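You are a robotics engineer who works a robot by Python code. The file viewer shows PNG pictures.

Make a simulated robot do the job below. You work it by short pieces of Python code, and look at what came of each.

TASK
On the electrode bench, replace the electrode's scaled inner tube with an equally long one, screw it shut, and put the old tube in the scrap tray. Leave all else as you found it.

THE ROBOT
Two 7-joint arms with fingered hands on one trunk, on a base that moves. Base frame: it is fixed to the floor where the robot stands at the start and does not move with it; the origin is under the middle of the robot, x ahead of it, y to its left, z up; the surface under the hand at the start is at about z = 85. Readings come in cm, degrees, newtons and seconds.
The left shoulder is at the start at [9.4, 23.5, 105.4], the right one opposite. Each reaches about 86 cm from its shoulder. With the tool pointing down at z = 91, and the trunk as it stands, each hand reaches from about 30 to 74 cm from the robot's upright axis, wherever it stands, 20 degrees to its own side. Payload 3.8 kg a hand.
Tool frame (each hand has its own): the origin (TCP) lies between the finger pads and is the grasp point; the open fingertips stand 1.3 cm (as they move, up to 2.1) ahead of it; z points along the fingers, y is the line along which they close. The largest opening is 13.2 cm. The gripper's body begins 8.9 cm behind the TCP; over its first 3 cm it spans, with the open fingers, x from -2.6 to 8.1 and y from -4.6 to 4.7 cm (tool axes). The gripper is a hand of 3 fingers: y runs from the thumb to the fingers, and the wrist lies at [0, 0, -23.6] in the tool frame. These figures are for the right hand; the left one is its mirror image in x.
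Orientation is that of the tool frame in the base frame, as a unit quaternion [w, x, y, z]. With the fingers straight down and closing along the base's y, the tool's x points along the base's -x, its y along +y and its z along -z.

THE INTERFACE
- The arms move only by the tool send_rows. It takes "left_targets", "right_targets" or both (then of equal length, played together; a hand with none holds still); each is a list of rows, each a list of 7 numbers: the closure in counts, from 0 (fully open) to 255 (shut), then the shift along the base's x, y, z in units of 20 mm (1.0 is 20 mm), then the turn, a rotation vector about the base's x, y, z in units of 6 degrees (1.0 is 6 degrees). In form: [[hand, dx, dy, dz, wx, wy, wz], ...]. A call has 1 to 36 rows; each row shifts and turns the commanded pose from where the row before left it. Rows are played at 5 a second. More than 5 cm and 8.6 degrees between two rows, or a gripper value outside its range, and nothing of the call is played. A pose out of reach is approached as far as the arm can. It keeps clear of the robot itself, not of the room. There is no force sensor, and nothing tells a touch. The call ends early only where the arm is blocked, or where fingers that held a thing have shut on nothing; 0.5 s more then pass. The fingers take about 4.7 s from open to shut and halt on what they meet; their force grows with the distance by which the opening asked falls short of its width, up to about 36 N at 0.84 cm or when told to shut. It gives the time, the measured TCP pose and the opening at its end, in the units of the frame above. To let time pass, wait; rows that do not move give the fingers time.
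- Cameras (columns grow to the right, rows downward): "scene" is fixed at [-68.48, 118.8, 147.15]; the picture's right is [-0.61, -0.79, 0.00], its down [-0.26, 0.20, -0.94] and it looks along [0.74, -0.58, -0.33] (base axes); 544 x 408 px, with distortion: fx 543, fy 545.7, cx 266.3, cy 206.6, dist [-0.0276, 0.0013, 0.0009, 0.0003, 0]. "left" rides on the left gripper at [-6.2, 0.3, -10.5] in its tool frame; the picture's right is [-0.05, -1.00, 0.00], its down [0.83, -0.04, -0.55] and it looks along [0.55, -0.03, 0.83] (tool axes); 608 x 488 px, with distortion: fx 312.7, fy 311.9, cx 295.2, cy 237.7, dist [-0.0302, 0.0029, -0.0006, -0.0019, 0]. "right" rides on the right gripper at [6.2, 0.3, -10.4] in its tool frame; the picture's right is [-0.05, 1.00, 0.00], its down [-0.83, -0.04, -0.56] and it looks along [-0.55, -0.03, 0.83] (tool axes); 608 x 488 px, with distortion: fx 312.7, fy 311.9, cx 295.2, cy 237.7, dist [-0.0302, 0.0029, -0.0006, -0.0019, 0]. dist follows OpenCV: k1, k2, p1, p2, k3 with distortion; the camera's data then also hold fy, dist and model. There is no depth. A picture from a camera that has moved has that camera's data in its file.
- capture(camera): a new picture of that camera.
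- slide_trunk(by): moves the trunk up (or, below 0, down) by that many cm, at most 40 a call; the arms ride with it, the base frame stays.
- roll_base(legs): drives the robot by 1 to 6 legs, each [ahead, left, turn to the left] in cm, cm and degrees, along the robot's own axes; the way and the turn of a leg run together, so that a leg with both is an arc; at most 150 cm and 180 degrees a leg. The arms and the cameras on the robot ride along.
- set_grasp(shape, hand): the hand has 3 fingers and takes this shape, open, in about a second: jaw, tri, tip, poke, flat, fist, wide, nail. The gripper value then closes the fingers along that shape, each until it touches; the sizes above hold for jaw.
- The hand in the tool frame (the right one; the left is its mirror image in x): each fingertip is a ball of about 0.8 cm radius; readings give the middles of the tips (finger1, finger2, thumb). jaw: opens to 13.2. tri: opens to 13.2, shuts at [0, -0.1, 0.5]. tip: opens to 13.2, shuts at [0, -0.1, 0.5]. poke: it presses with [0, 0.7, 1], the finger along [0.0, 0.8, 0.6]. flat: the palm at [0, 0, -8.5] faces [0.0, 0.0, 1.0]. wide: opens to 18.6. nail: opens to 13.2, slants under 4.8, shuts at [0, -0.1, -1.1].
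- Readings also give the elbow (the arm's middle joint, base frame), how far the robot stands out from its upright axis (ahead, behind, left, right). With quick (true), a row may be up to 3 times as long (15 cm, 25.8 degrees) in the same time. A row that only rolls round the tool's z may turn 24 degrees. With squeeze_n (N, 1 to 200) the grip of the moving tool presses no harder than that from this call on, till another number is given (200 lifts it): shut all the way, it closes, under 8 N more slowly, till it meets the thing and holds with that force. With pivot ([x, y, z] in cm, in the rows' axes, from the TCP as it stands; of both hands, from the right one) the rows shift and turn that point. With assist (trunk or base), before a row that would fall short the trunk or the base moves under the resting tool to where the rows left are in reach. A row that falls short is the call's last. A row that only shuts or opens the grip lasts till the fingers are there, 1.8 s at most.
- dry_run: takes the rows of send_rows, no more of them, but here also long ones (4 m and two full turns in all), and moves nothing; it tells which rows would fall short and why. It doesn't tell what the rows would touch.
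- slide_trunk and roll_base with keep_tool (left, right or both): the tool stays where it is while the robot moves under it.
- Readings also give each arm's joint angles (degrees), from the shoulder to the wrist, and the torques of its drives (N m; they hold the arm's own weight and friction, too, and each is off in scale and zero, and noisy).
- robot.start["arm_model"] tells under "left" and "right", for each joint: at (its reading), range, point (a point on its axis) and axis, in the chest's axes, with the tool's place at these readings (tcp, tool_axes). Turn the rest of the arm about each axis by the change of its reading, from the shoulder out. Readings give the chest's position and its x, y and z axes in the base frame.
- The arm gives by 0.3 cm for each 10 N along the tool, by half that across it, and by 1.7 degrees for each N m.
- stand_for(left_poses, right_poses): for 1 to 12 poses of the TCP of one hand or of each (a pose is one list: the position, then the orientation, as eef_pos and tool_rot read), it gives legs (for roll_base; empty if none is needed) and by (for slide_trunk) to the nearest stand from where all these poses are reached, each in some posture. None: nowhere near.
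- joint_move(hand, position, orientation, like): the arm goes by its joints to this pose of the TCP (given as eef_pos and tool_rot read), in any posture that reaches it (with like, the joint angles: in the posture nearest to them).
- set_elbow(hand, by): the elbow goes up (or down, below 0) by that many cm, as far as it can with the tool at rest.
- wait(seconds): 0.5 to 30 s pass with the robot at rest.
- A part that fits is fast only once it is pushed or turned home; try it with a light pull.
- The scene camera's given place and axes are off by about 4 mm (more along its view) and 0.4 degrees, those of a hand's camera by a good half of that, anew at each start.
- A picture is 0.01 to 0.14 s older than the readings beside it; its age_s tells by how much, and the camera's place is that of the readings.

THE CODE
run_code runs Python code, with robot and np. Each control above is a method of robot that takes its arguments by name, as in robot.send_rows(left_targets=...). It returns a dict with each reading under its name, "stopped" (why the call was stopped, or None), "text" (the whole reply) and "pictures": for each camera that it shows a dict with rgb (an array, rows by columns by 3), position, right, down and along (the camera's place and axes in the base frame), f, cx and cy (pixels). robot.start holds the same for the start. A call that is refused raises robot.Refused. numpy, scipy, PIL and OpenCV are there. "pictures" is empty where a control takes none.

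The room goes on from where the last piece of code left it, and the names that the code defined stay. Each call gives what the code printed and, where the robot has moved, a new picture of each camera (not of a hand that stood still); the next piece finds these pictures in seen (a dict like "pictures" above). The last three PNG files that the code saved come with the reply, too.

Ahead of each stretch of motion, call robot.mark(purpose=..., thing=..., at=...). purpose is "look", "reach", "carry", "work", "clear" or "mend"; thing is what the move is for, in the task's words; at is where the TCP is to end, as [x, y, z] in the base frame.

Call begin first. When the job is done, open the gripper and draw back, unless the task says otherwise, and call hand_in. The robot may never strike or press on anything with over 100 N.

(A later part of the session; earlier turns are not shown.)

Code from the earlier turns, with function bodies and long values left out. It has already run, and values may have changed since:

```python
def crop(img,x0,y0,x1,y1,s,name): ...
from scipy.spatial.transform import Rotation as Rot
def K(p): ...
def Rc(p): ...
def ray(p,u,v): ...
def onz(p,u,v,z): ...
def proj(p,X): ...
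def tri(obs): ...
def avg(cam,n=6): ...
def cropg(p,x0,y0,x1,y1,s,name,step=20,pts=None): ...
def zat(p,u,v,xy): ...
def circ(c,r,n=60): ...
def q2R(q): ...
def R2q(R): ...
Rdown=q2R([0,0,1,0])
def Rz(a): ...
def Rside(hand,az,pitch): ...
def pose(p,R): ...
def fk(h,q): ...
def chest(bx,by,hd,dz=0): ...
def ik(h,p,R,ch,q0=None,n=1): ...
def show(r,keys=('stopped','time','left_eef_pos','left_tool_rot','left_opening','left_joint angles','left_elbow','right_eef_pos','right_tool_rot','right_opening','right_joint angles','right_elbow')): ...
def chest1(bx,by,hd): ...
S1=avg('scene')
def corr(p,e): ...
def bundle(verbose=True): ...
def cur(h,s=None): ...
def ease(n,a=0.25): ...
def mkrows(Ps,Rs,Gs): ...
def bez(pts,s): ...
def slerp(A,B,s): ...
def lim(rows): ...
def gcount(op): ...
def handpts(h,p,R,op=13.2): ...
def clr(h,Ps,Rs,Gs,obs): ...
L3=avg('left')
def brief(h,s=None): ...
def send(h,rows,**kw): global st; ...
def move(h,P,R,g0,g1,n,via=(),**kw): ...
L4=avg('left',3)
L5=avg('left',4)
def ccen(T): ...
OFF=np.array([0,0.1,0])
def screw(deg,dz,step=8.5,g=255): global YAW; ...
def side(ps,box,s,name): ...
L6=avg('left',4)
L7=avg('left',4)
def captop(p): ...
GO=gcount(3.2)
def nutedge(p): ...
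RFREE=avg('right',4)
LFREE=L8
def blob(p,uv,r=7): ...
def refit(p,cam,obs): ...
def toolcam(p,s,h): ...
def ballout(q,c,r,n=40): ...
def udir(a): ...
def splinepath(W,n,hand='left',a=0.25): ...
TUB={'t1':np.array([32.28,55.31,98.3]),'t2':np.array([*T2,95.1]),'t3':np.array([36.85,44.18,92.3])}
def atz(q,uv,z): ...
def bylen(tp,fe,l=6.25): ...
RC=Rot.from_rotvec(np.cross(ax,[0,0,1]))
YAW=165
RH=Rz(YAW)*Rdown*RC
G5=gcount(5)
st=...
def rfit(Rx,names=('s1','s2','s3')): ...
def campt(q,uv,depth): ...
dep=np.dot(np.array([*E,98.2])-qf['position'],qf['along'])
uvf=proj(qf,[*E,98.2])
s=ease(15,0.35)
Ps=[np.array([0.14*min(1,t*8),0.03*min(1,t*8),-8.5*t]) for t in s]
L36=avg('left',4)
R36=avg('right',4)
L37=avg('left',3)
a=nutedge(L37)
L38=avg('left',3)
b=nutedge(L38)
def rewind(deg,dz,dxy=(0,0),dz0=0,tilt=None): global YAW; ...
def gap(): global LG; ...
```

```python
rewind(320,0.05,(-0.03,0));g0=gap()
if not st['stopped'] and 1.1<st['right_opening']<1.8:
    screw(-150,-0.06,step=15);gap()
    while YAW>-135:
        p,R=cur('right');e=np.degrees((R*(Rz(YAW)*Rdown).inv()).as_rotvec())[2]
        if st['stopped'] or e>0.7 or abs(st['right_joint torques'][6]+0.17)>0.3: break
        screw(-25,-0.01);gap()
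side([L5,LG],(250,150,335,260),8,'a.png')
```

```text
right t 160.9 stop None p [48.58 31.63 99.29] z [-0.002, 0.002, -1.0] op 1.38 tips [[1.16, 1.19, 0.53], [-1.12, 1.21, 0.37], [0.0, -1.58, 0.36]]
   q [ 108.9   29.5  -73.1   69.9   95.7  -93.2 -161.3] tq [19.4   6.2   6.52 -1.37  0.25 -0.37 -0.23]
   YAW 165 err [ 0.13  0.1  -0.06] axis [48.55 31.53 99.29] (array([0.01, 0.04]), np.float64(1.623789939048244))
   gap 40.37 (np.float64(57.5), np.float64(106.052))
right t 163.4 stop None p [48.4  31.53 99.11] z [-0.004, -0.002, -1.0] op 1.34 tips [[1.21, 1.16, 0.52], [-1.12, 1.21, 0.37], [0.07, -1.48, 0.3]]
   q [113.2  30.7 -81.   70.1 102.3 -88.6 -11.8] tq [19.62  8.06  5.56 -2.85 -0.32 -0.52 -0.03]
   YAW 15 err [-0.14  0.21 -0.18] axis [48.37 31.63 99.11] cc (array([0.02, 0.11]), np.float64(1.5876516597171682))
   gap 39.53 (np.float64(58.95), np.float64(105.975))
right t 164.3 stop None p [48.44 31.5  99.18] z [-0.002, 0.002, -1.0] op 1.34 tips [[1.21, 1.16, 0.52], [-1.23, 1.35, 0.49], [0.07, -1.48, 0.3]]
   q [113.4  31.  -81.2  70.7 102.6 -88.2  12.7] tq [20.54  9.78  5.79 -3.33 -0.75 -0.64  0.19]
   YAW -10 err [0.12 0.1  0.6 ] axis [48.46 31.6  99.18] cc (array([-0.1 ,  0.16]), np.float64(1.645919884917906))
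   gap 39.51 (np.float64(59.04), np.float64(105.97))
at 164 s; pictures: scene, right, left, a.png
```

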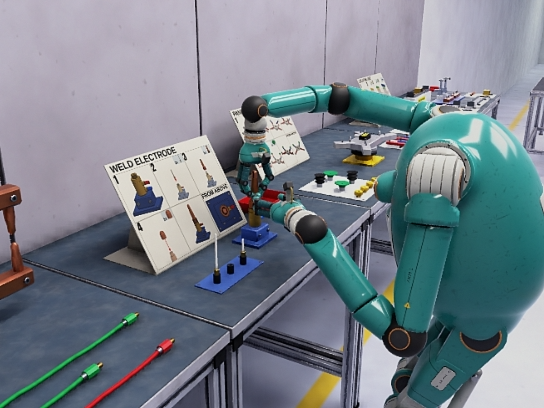

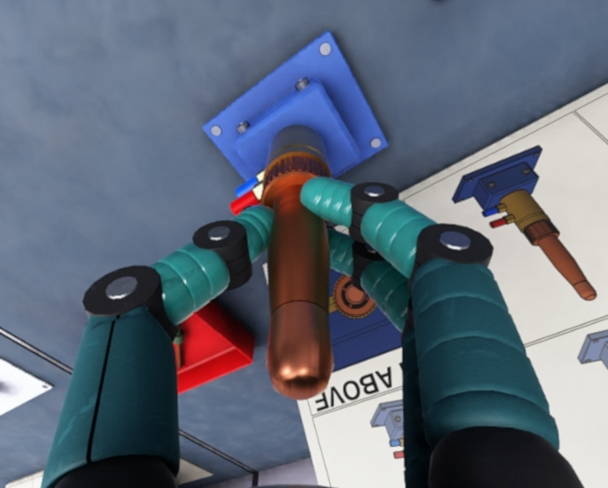

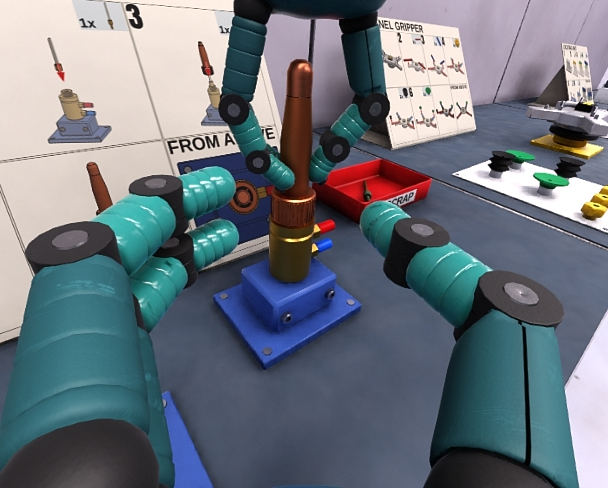

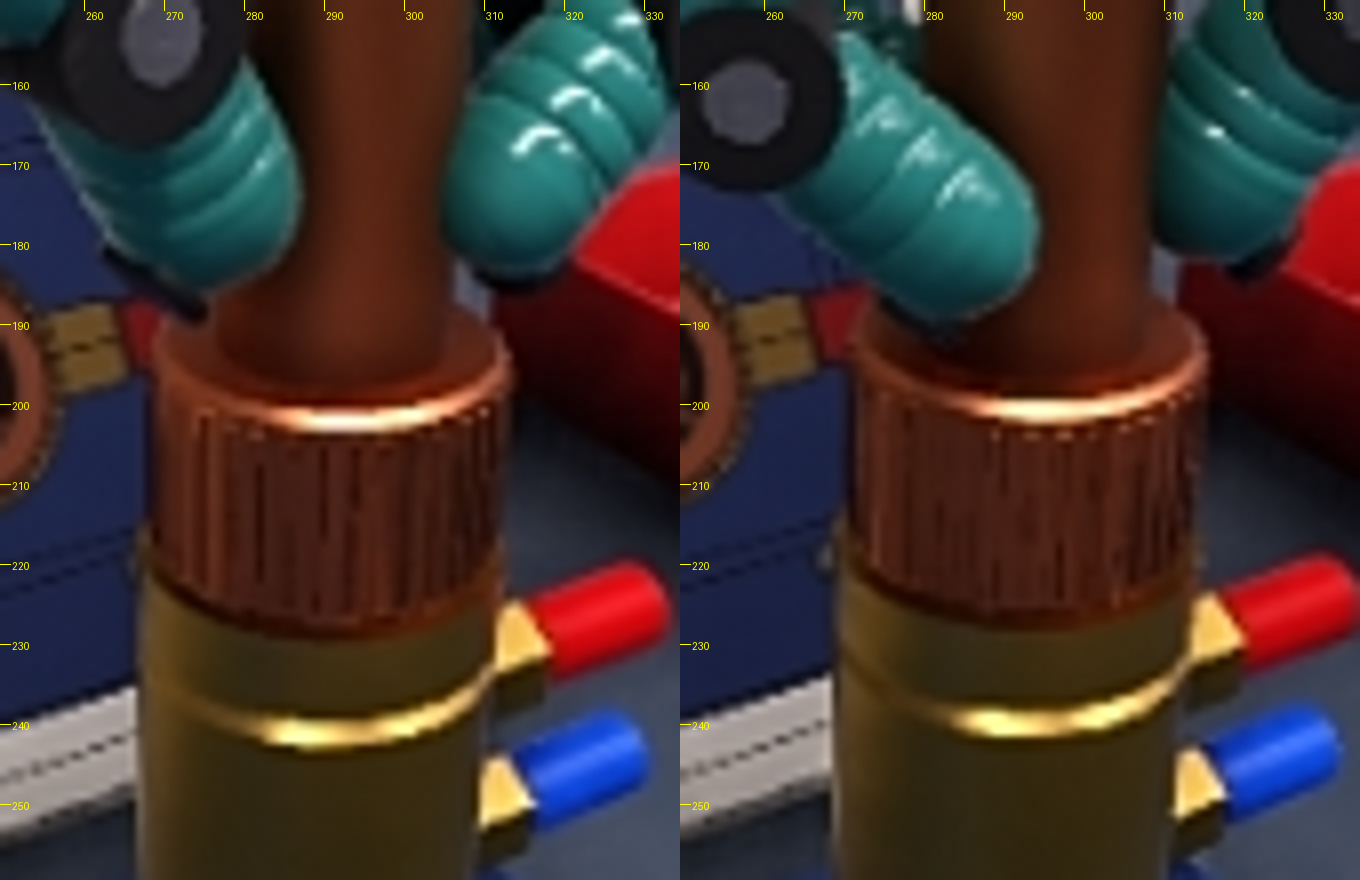

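```python
LA=LG
screw(-23,0.0);gap();LB=LG
side([LA,LB],(262,185,322,245),12,'a.png')
a=LA['rgb'][207:222,274:312].astype(float).mean((0,2));b=LB['rgb'][207:222,274:312].astype(float).mean((0,2))
print(np.corrcoef(np.diff(a),np.diff(b))[0,1])
```

```text
right t 165.4 stop None p [48.2  31.74 99.12] z [-0.005, -0.003, -1.0] op 1.28 tips [[1.28, 0.62, 0.43], [-1.16, 1.5, 0.49], [0.07, -1.48, 0.3]]
   q [114.3  30.6 -83.1  70.1 104.2 -87.1  35.9] tq [20.26 11.28  4.72 -4.6  -1.42 -0.96 -0.07]
   YAW -33 err [-0.15  0.28  0.01] axis [48.25 31.82 99.12] cc (array([-0.28,  0.12]), np.float64(1.6373968369841774))
   gap 39.27 (np.float64(58.91), np.float64(105.977))
-0.4490535292612071
at 165 s; pictures: scene, right, left, a.png
```

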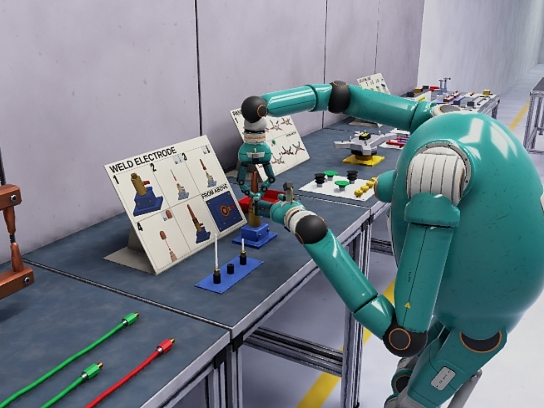

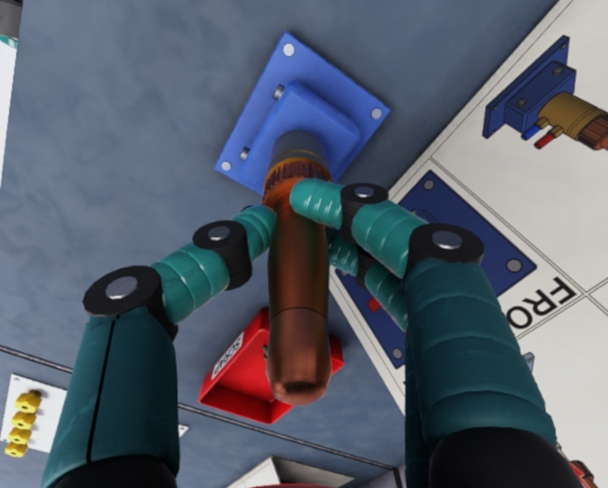

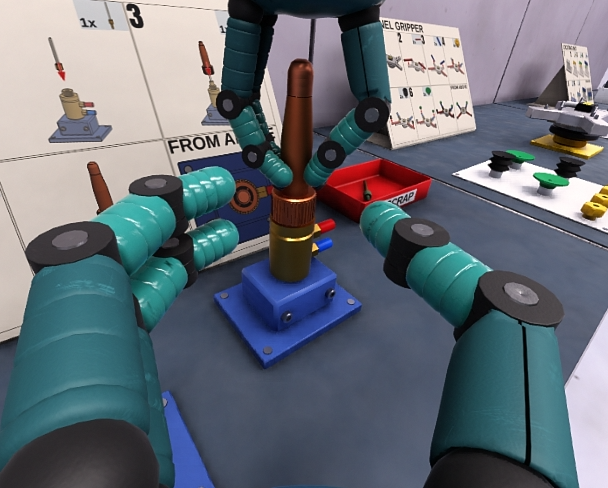

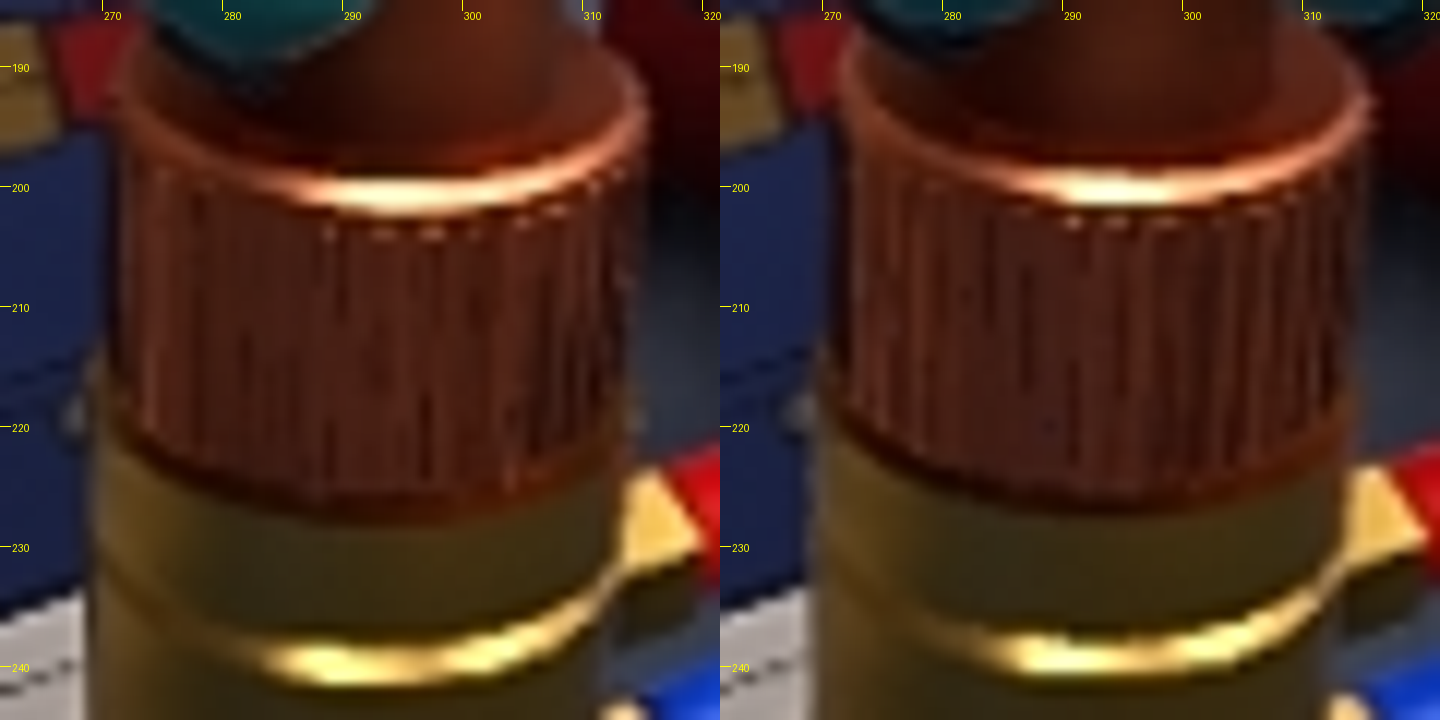

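```python
robot.mark(purpose='clear',thing='electrode',at=[44,17,112])
G6=gcount(4.5)
send('right',[[G6,0,0,0,0,0,0]]);brief('right')
gap();print([round(nutedge(q)[1]-nutedge(q)[0],2) for q in (L3,L4,L5,L6)],[round(nutedge(q)[1]-captop(q)[0],2) for q in (L4,L5,L7,LG)])
side([L4,LG],(255,45,335,260),6,'a.png');side([L4,LG],(262,185,322,250),12,'b.png')
```

```text
right t 167.0 stop None p [48.41 31.4  99.09] z [-0.002, -0.006, -1.0] op 4.53 tips [[1.18, 3.07, 0.49], [-1.2, 2.99, 0.47], [0.02, -3.23, 0.39]]
   q [114.3  30.8 -83.2  70.  104.1 -87.4  35.7] tq [18.86  5.9   6.09 -2.03  0.15  0.01 -0.21]
   gap 39.37 (np.float64(58.19), np.float64(106.015))
[39.33, 39.07, 39.07, 39.69] [np.float64(181.39), np.float64(181.36), np.float64(183.59), np.float64(181.7)]
at 167 s; pictures: scene, right, a.png, b.png
```

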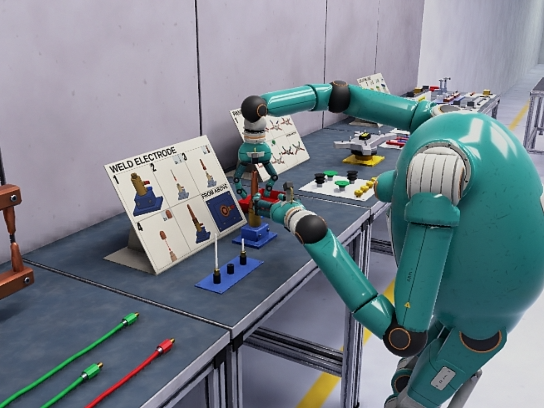

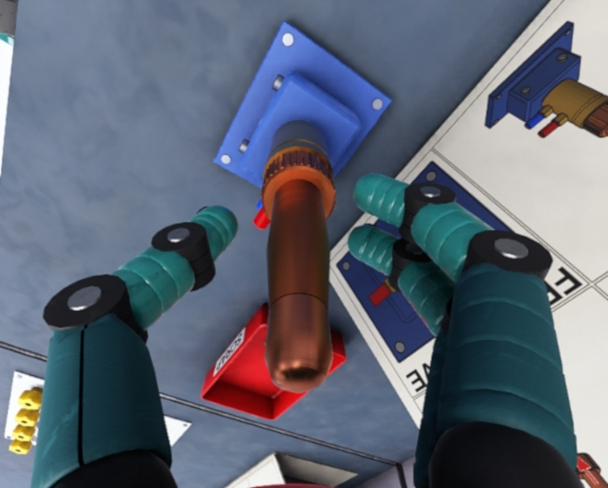

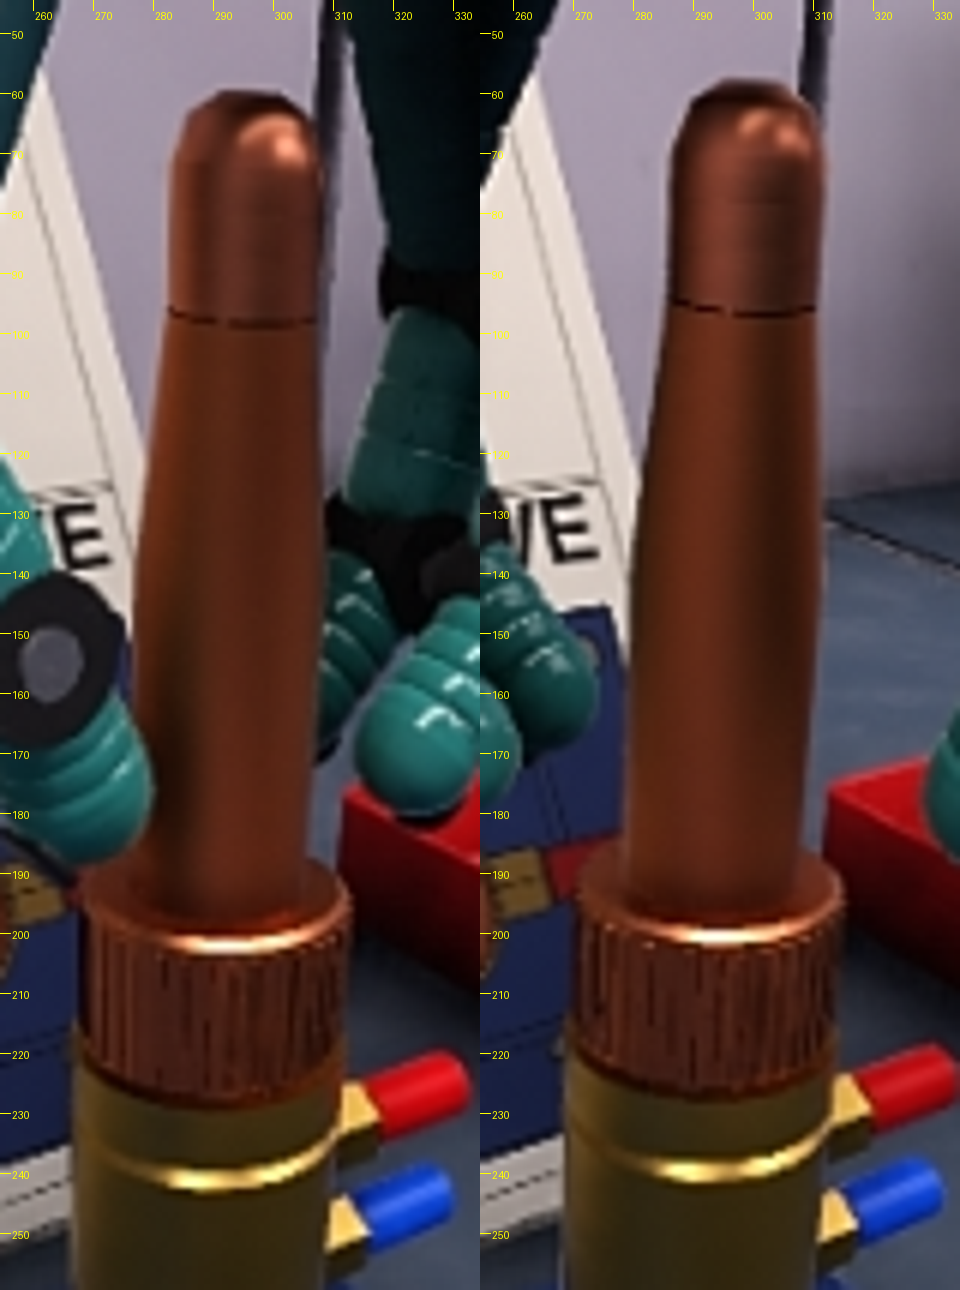

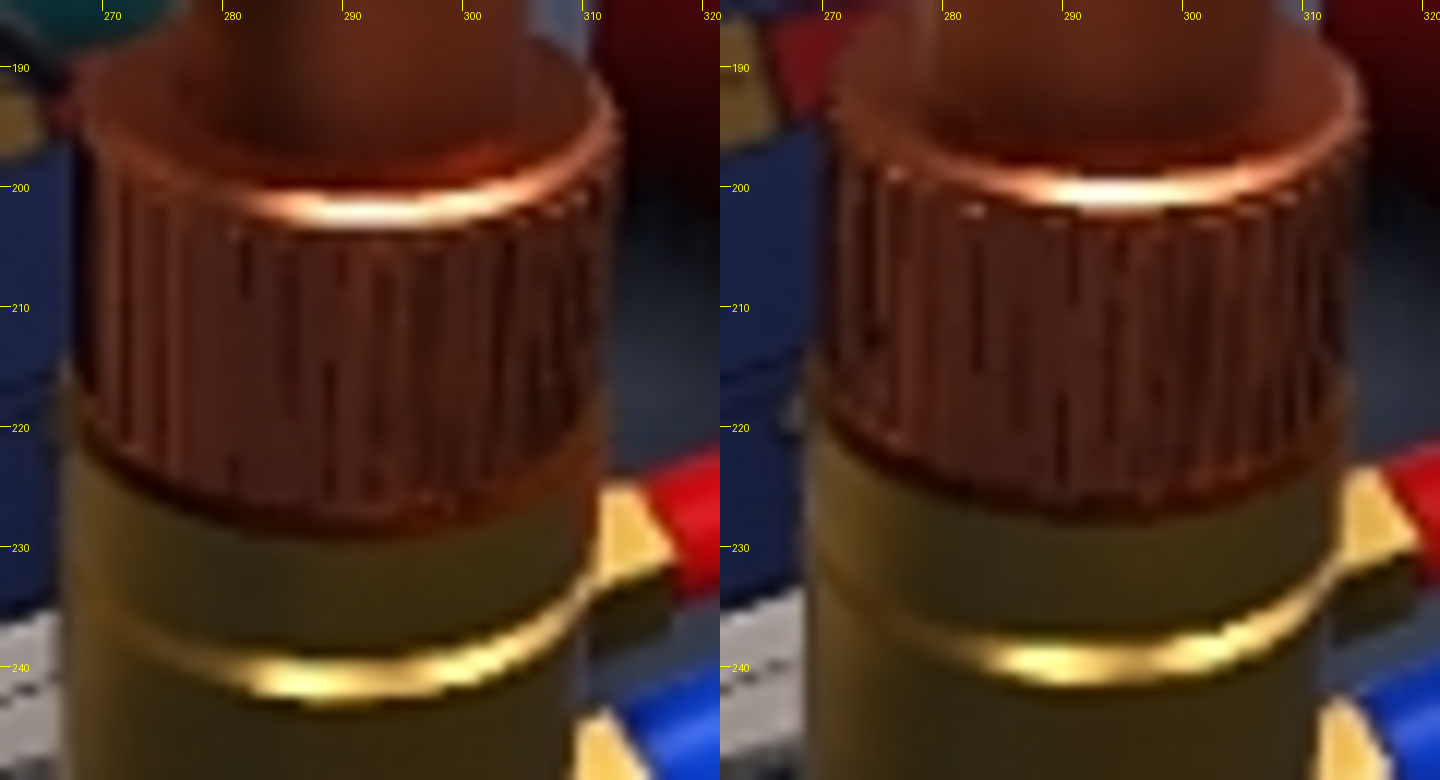

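```python
n=16;s=ease(n,0.3);p,R=cur('right')
Pr=[bez([p,p+[0,0,11],p+[0,0,14],[45,15,112]],t) for t in s];Rr=[Rz(30*t*t)*R for t in s];Gr=[G6*(1-t) for t in s]
rowsR=mkrows(Pr,Rr,Gr)
p,R=cur('left');Pl=[bez([p,[29,39,101.5]],t) for t in s];Rl=[R]*(n+1);Gl=[G5*(1-t) for t in s]
rowsL=mkrows(Pl,Rl,Gl)
print(clr('left',Pl,Rl,Gl,dict(t1=TUB['t1'],t3=TUB['t3'])),np.array(Pr)[5:11])
t=robot.dry_run(left_targets=rowsL,right_targets=rowsR)['text'];print(t)
if t.startswith('every'):
    robot.mark(purpose='clear',thing='electrode',at=[45,15,112])
    st=robot.send_rows(left_targets=rowsL,right_targets=rowsR);brief('left');brief('right')
    SF=avg('scene');side([S1,SF],(180,150,310,300),5,'a.png')
```

```text
{'t1': 7.9, 't3': 6.4} [[ 48.35  31.14 105.96]
 [ 48.28  30.78 107.6 ]
 [ 48.16  30.21 108.97]
 [ 47.98  29.35 110.08]
 [ 47.74  28.16 110.94]
 [ 47.41  26.58 111.57]]
every row is in reach
left fingertips at the last pose, as now bent (base frame): [[30.2, 42.0, 102.8], [30.3, 41.9, 100.4], [28.3, 35.6, 101.5]]
right fingertips at the last pose, as now bent (base frame): [[44.1, 18.2, 111.6], [46.4, 18.0, 111.6], [44.9, 11.9, 111.7]]
left t 170.7 stop None p [ 28.95  38.88 101.48] z [0.965, -0.263, 0.0] op 13.22 tips [[-1.23, 7.47, 0.47], [1.16, 7.44, 0.5], [-0.04, -7.51, 0.42]]
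   q [  -1.2   28.1   12.3  140.8  -98.2   42.4 -126.4] tq [ 1.99  5.41  2.58  4.15  0.34 -0.67  0.05]
right t 170.7 stop None p [ 44.91  14.98 112.3 ] z [-0.002, -0.002, -1.0] op 13.16 tips [[1.18, 7.41, 0.53], [-1.24, 7.4, 0.5], [0.05, -7.62, 0.45]]
   q [120.1  60.4 -71.5 104.3 115.1 -99.   16.2] tq [15.09  3.62  6.03 -3.05  0.2  -0.07 -0.17]
at 171 s; pictures: scene, right, left, a.png
```

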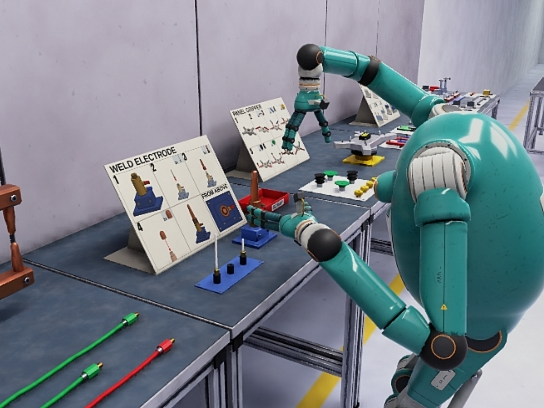

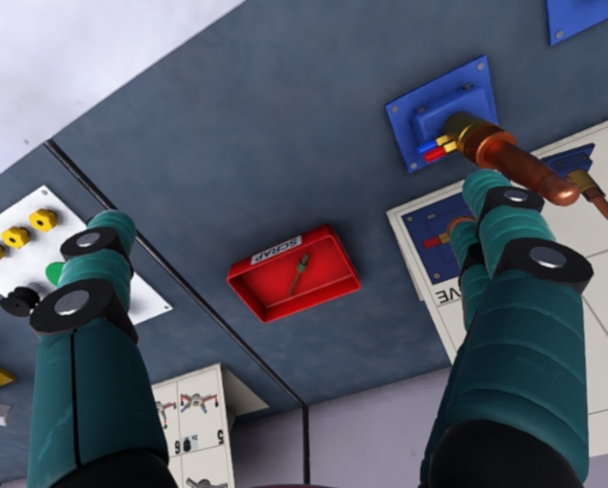

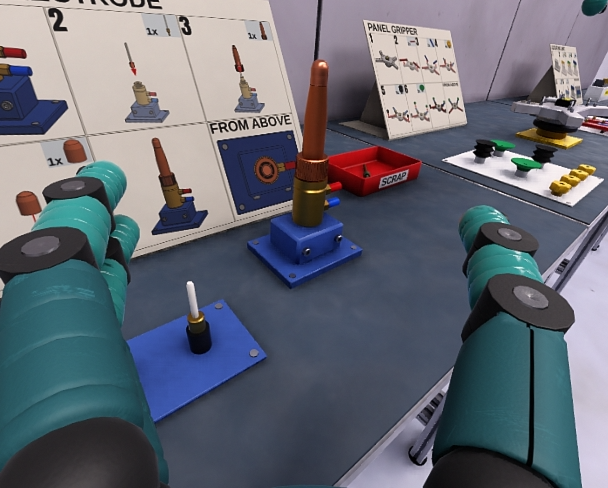

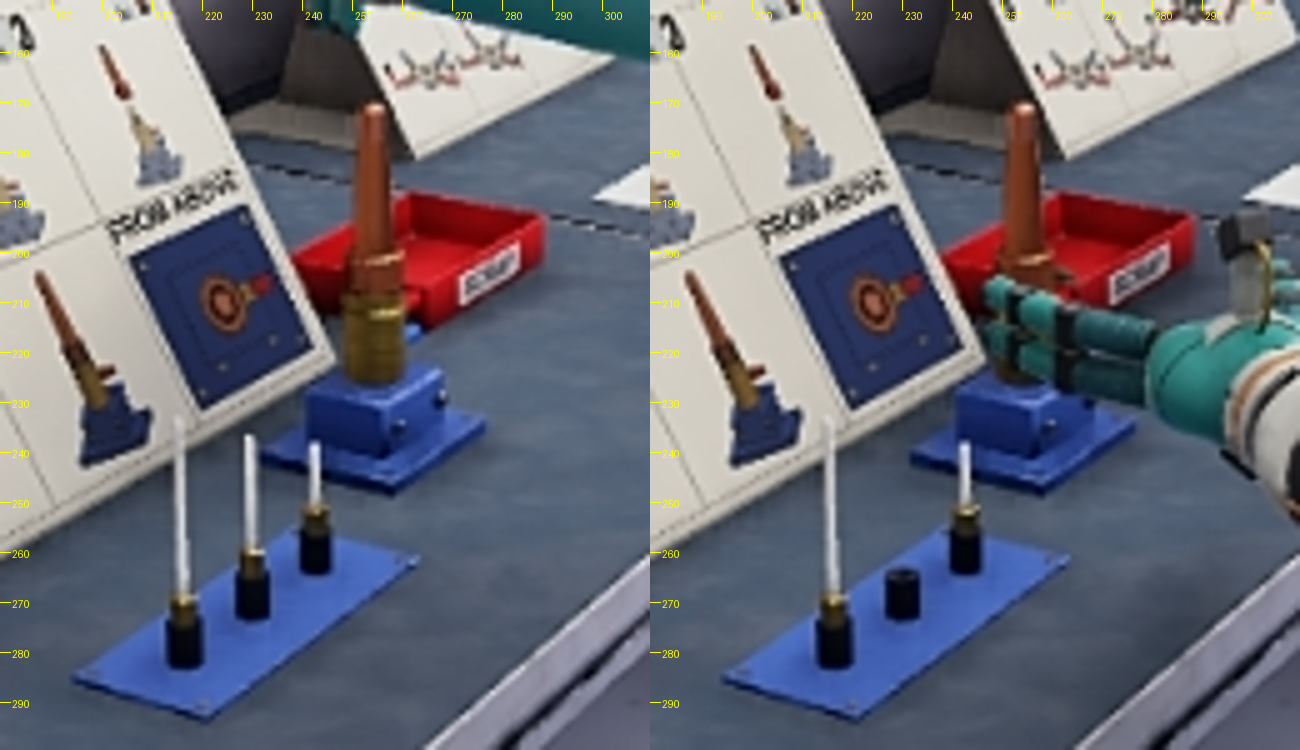

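Request:
hand_in()

```text
Handed in.
```

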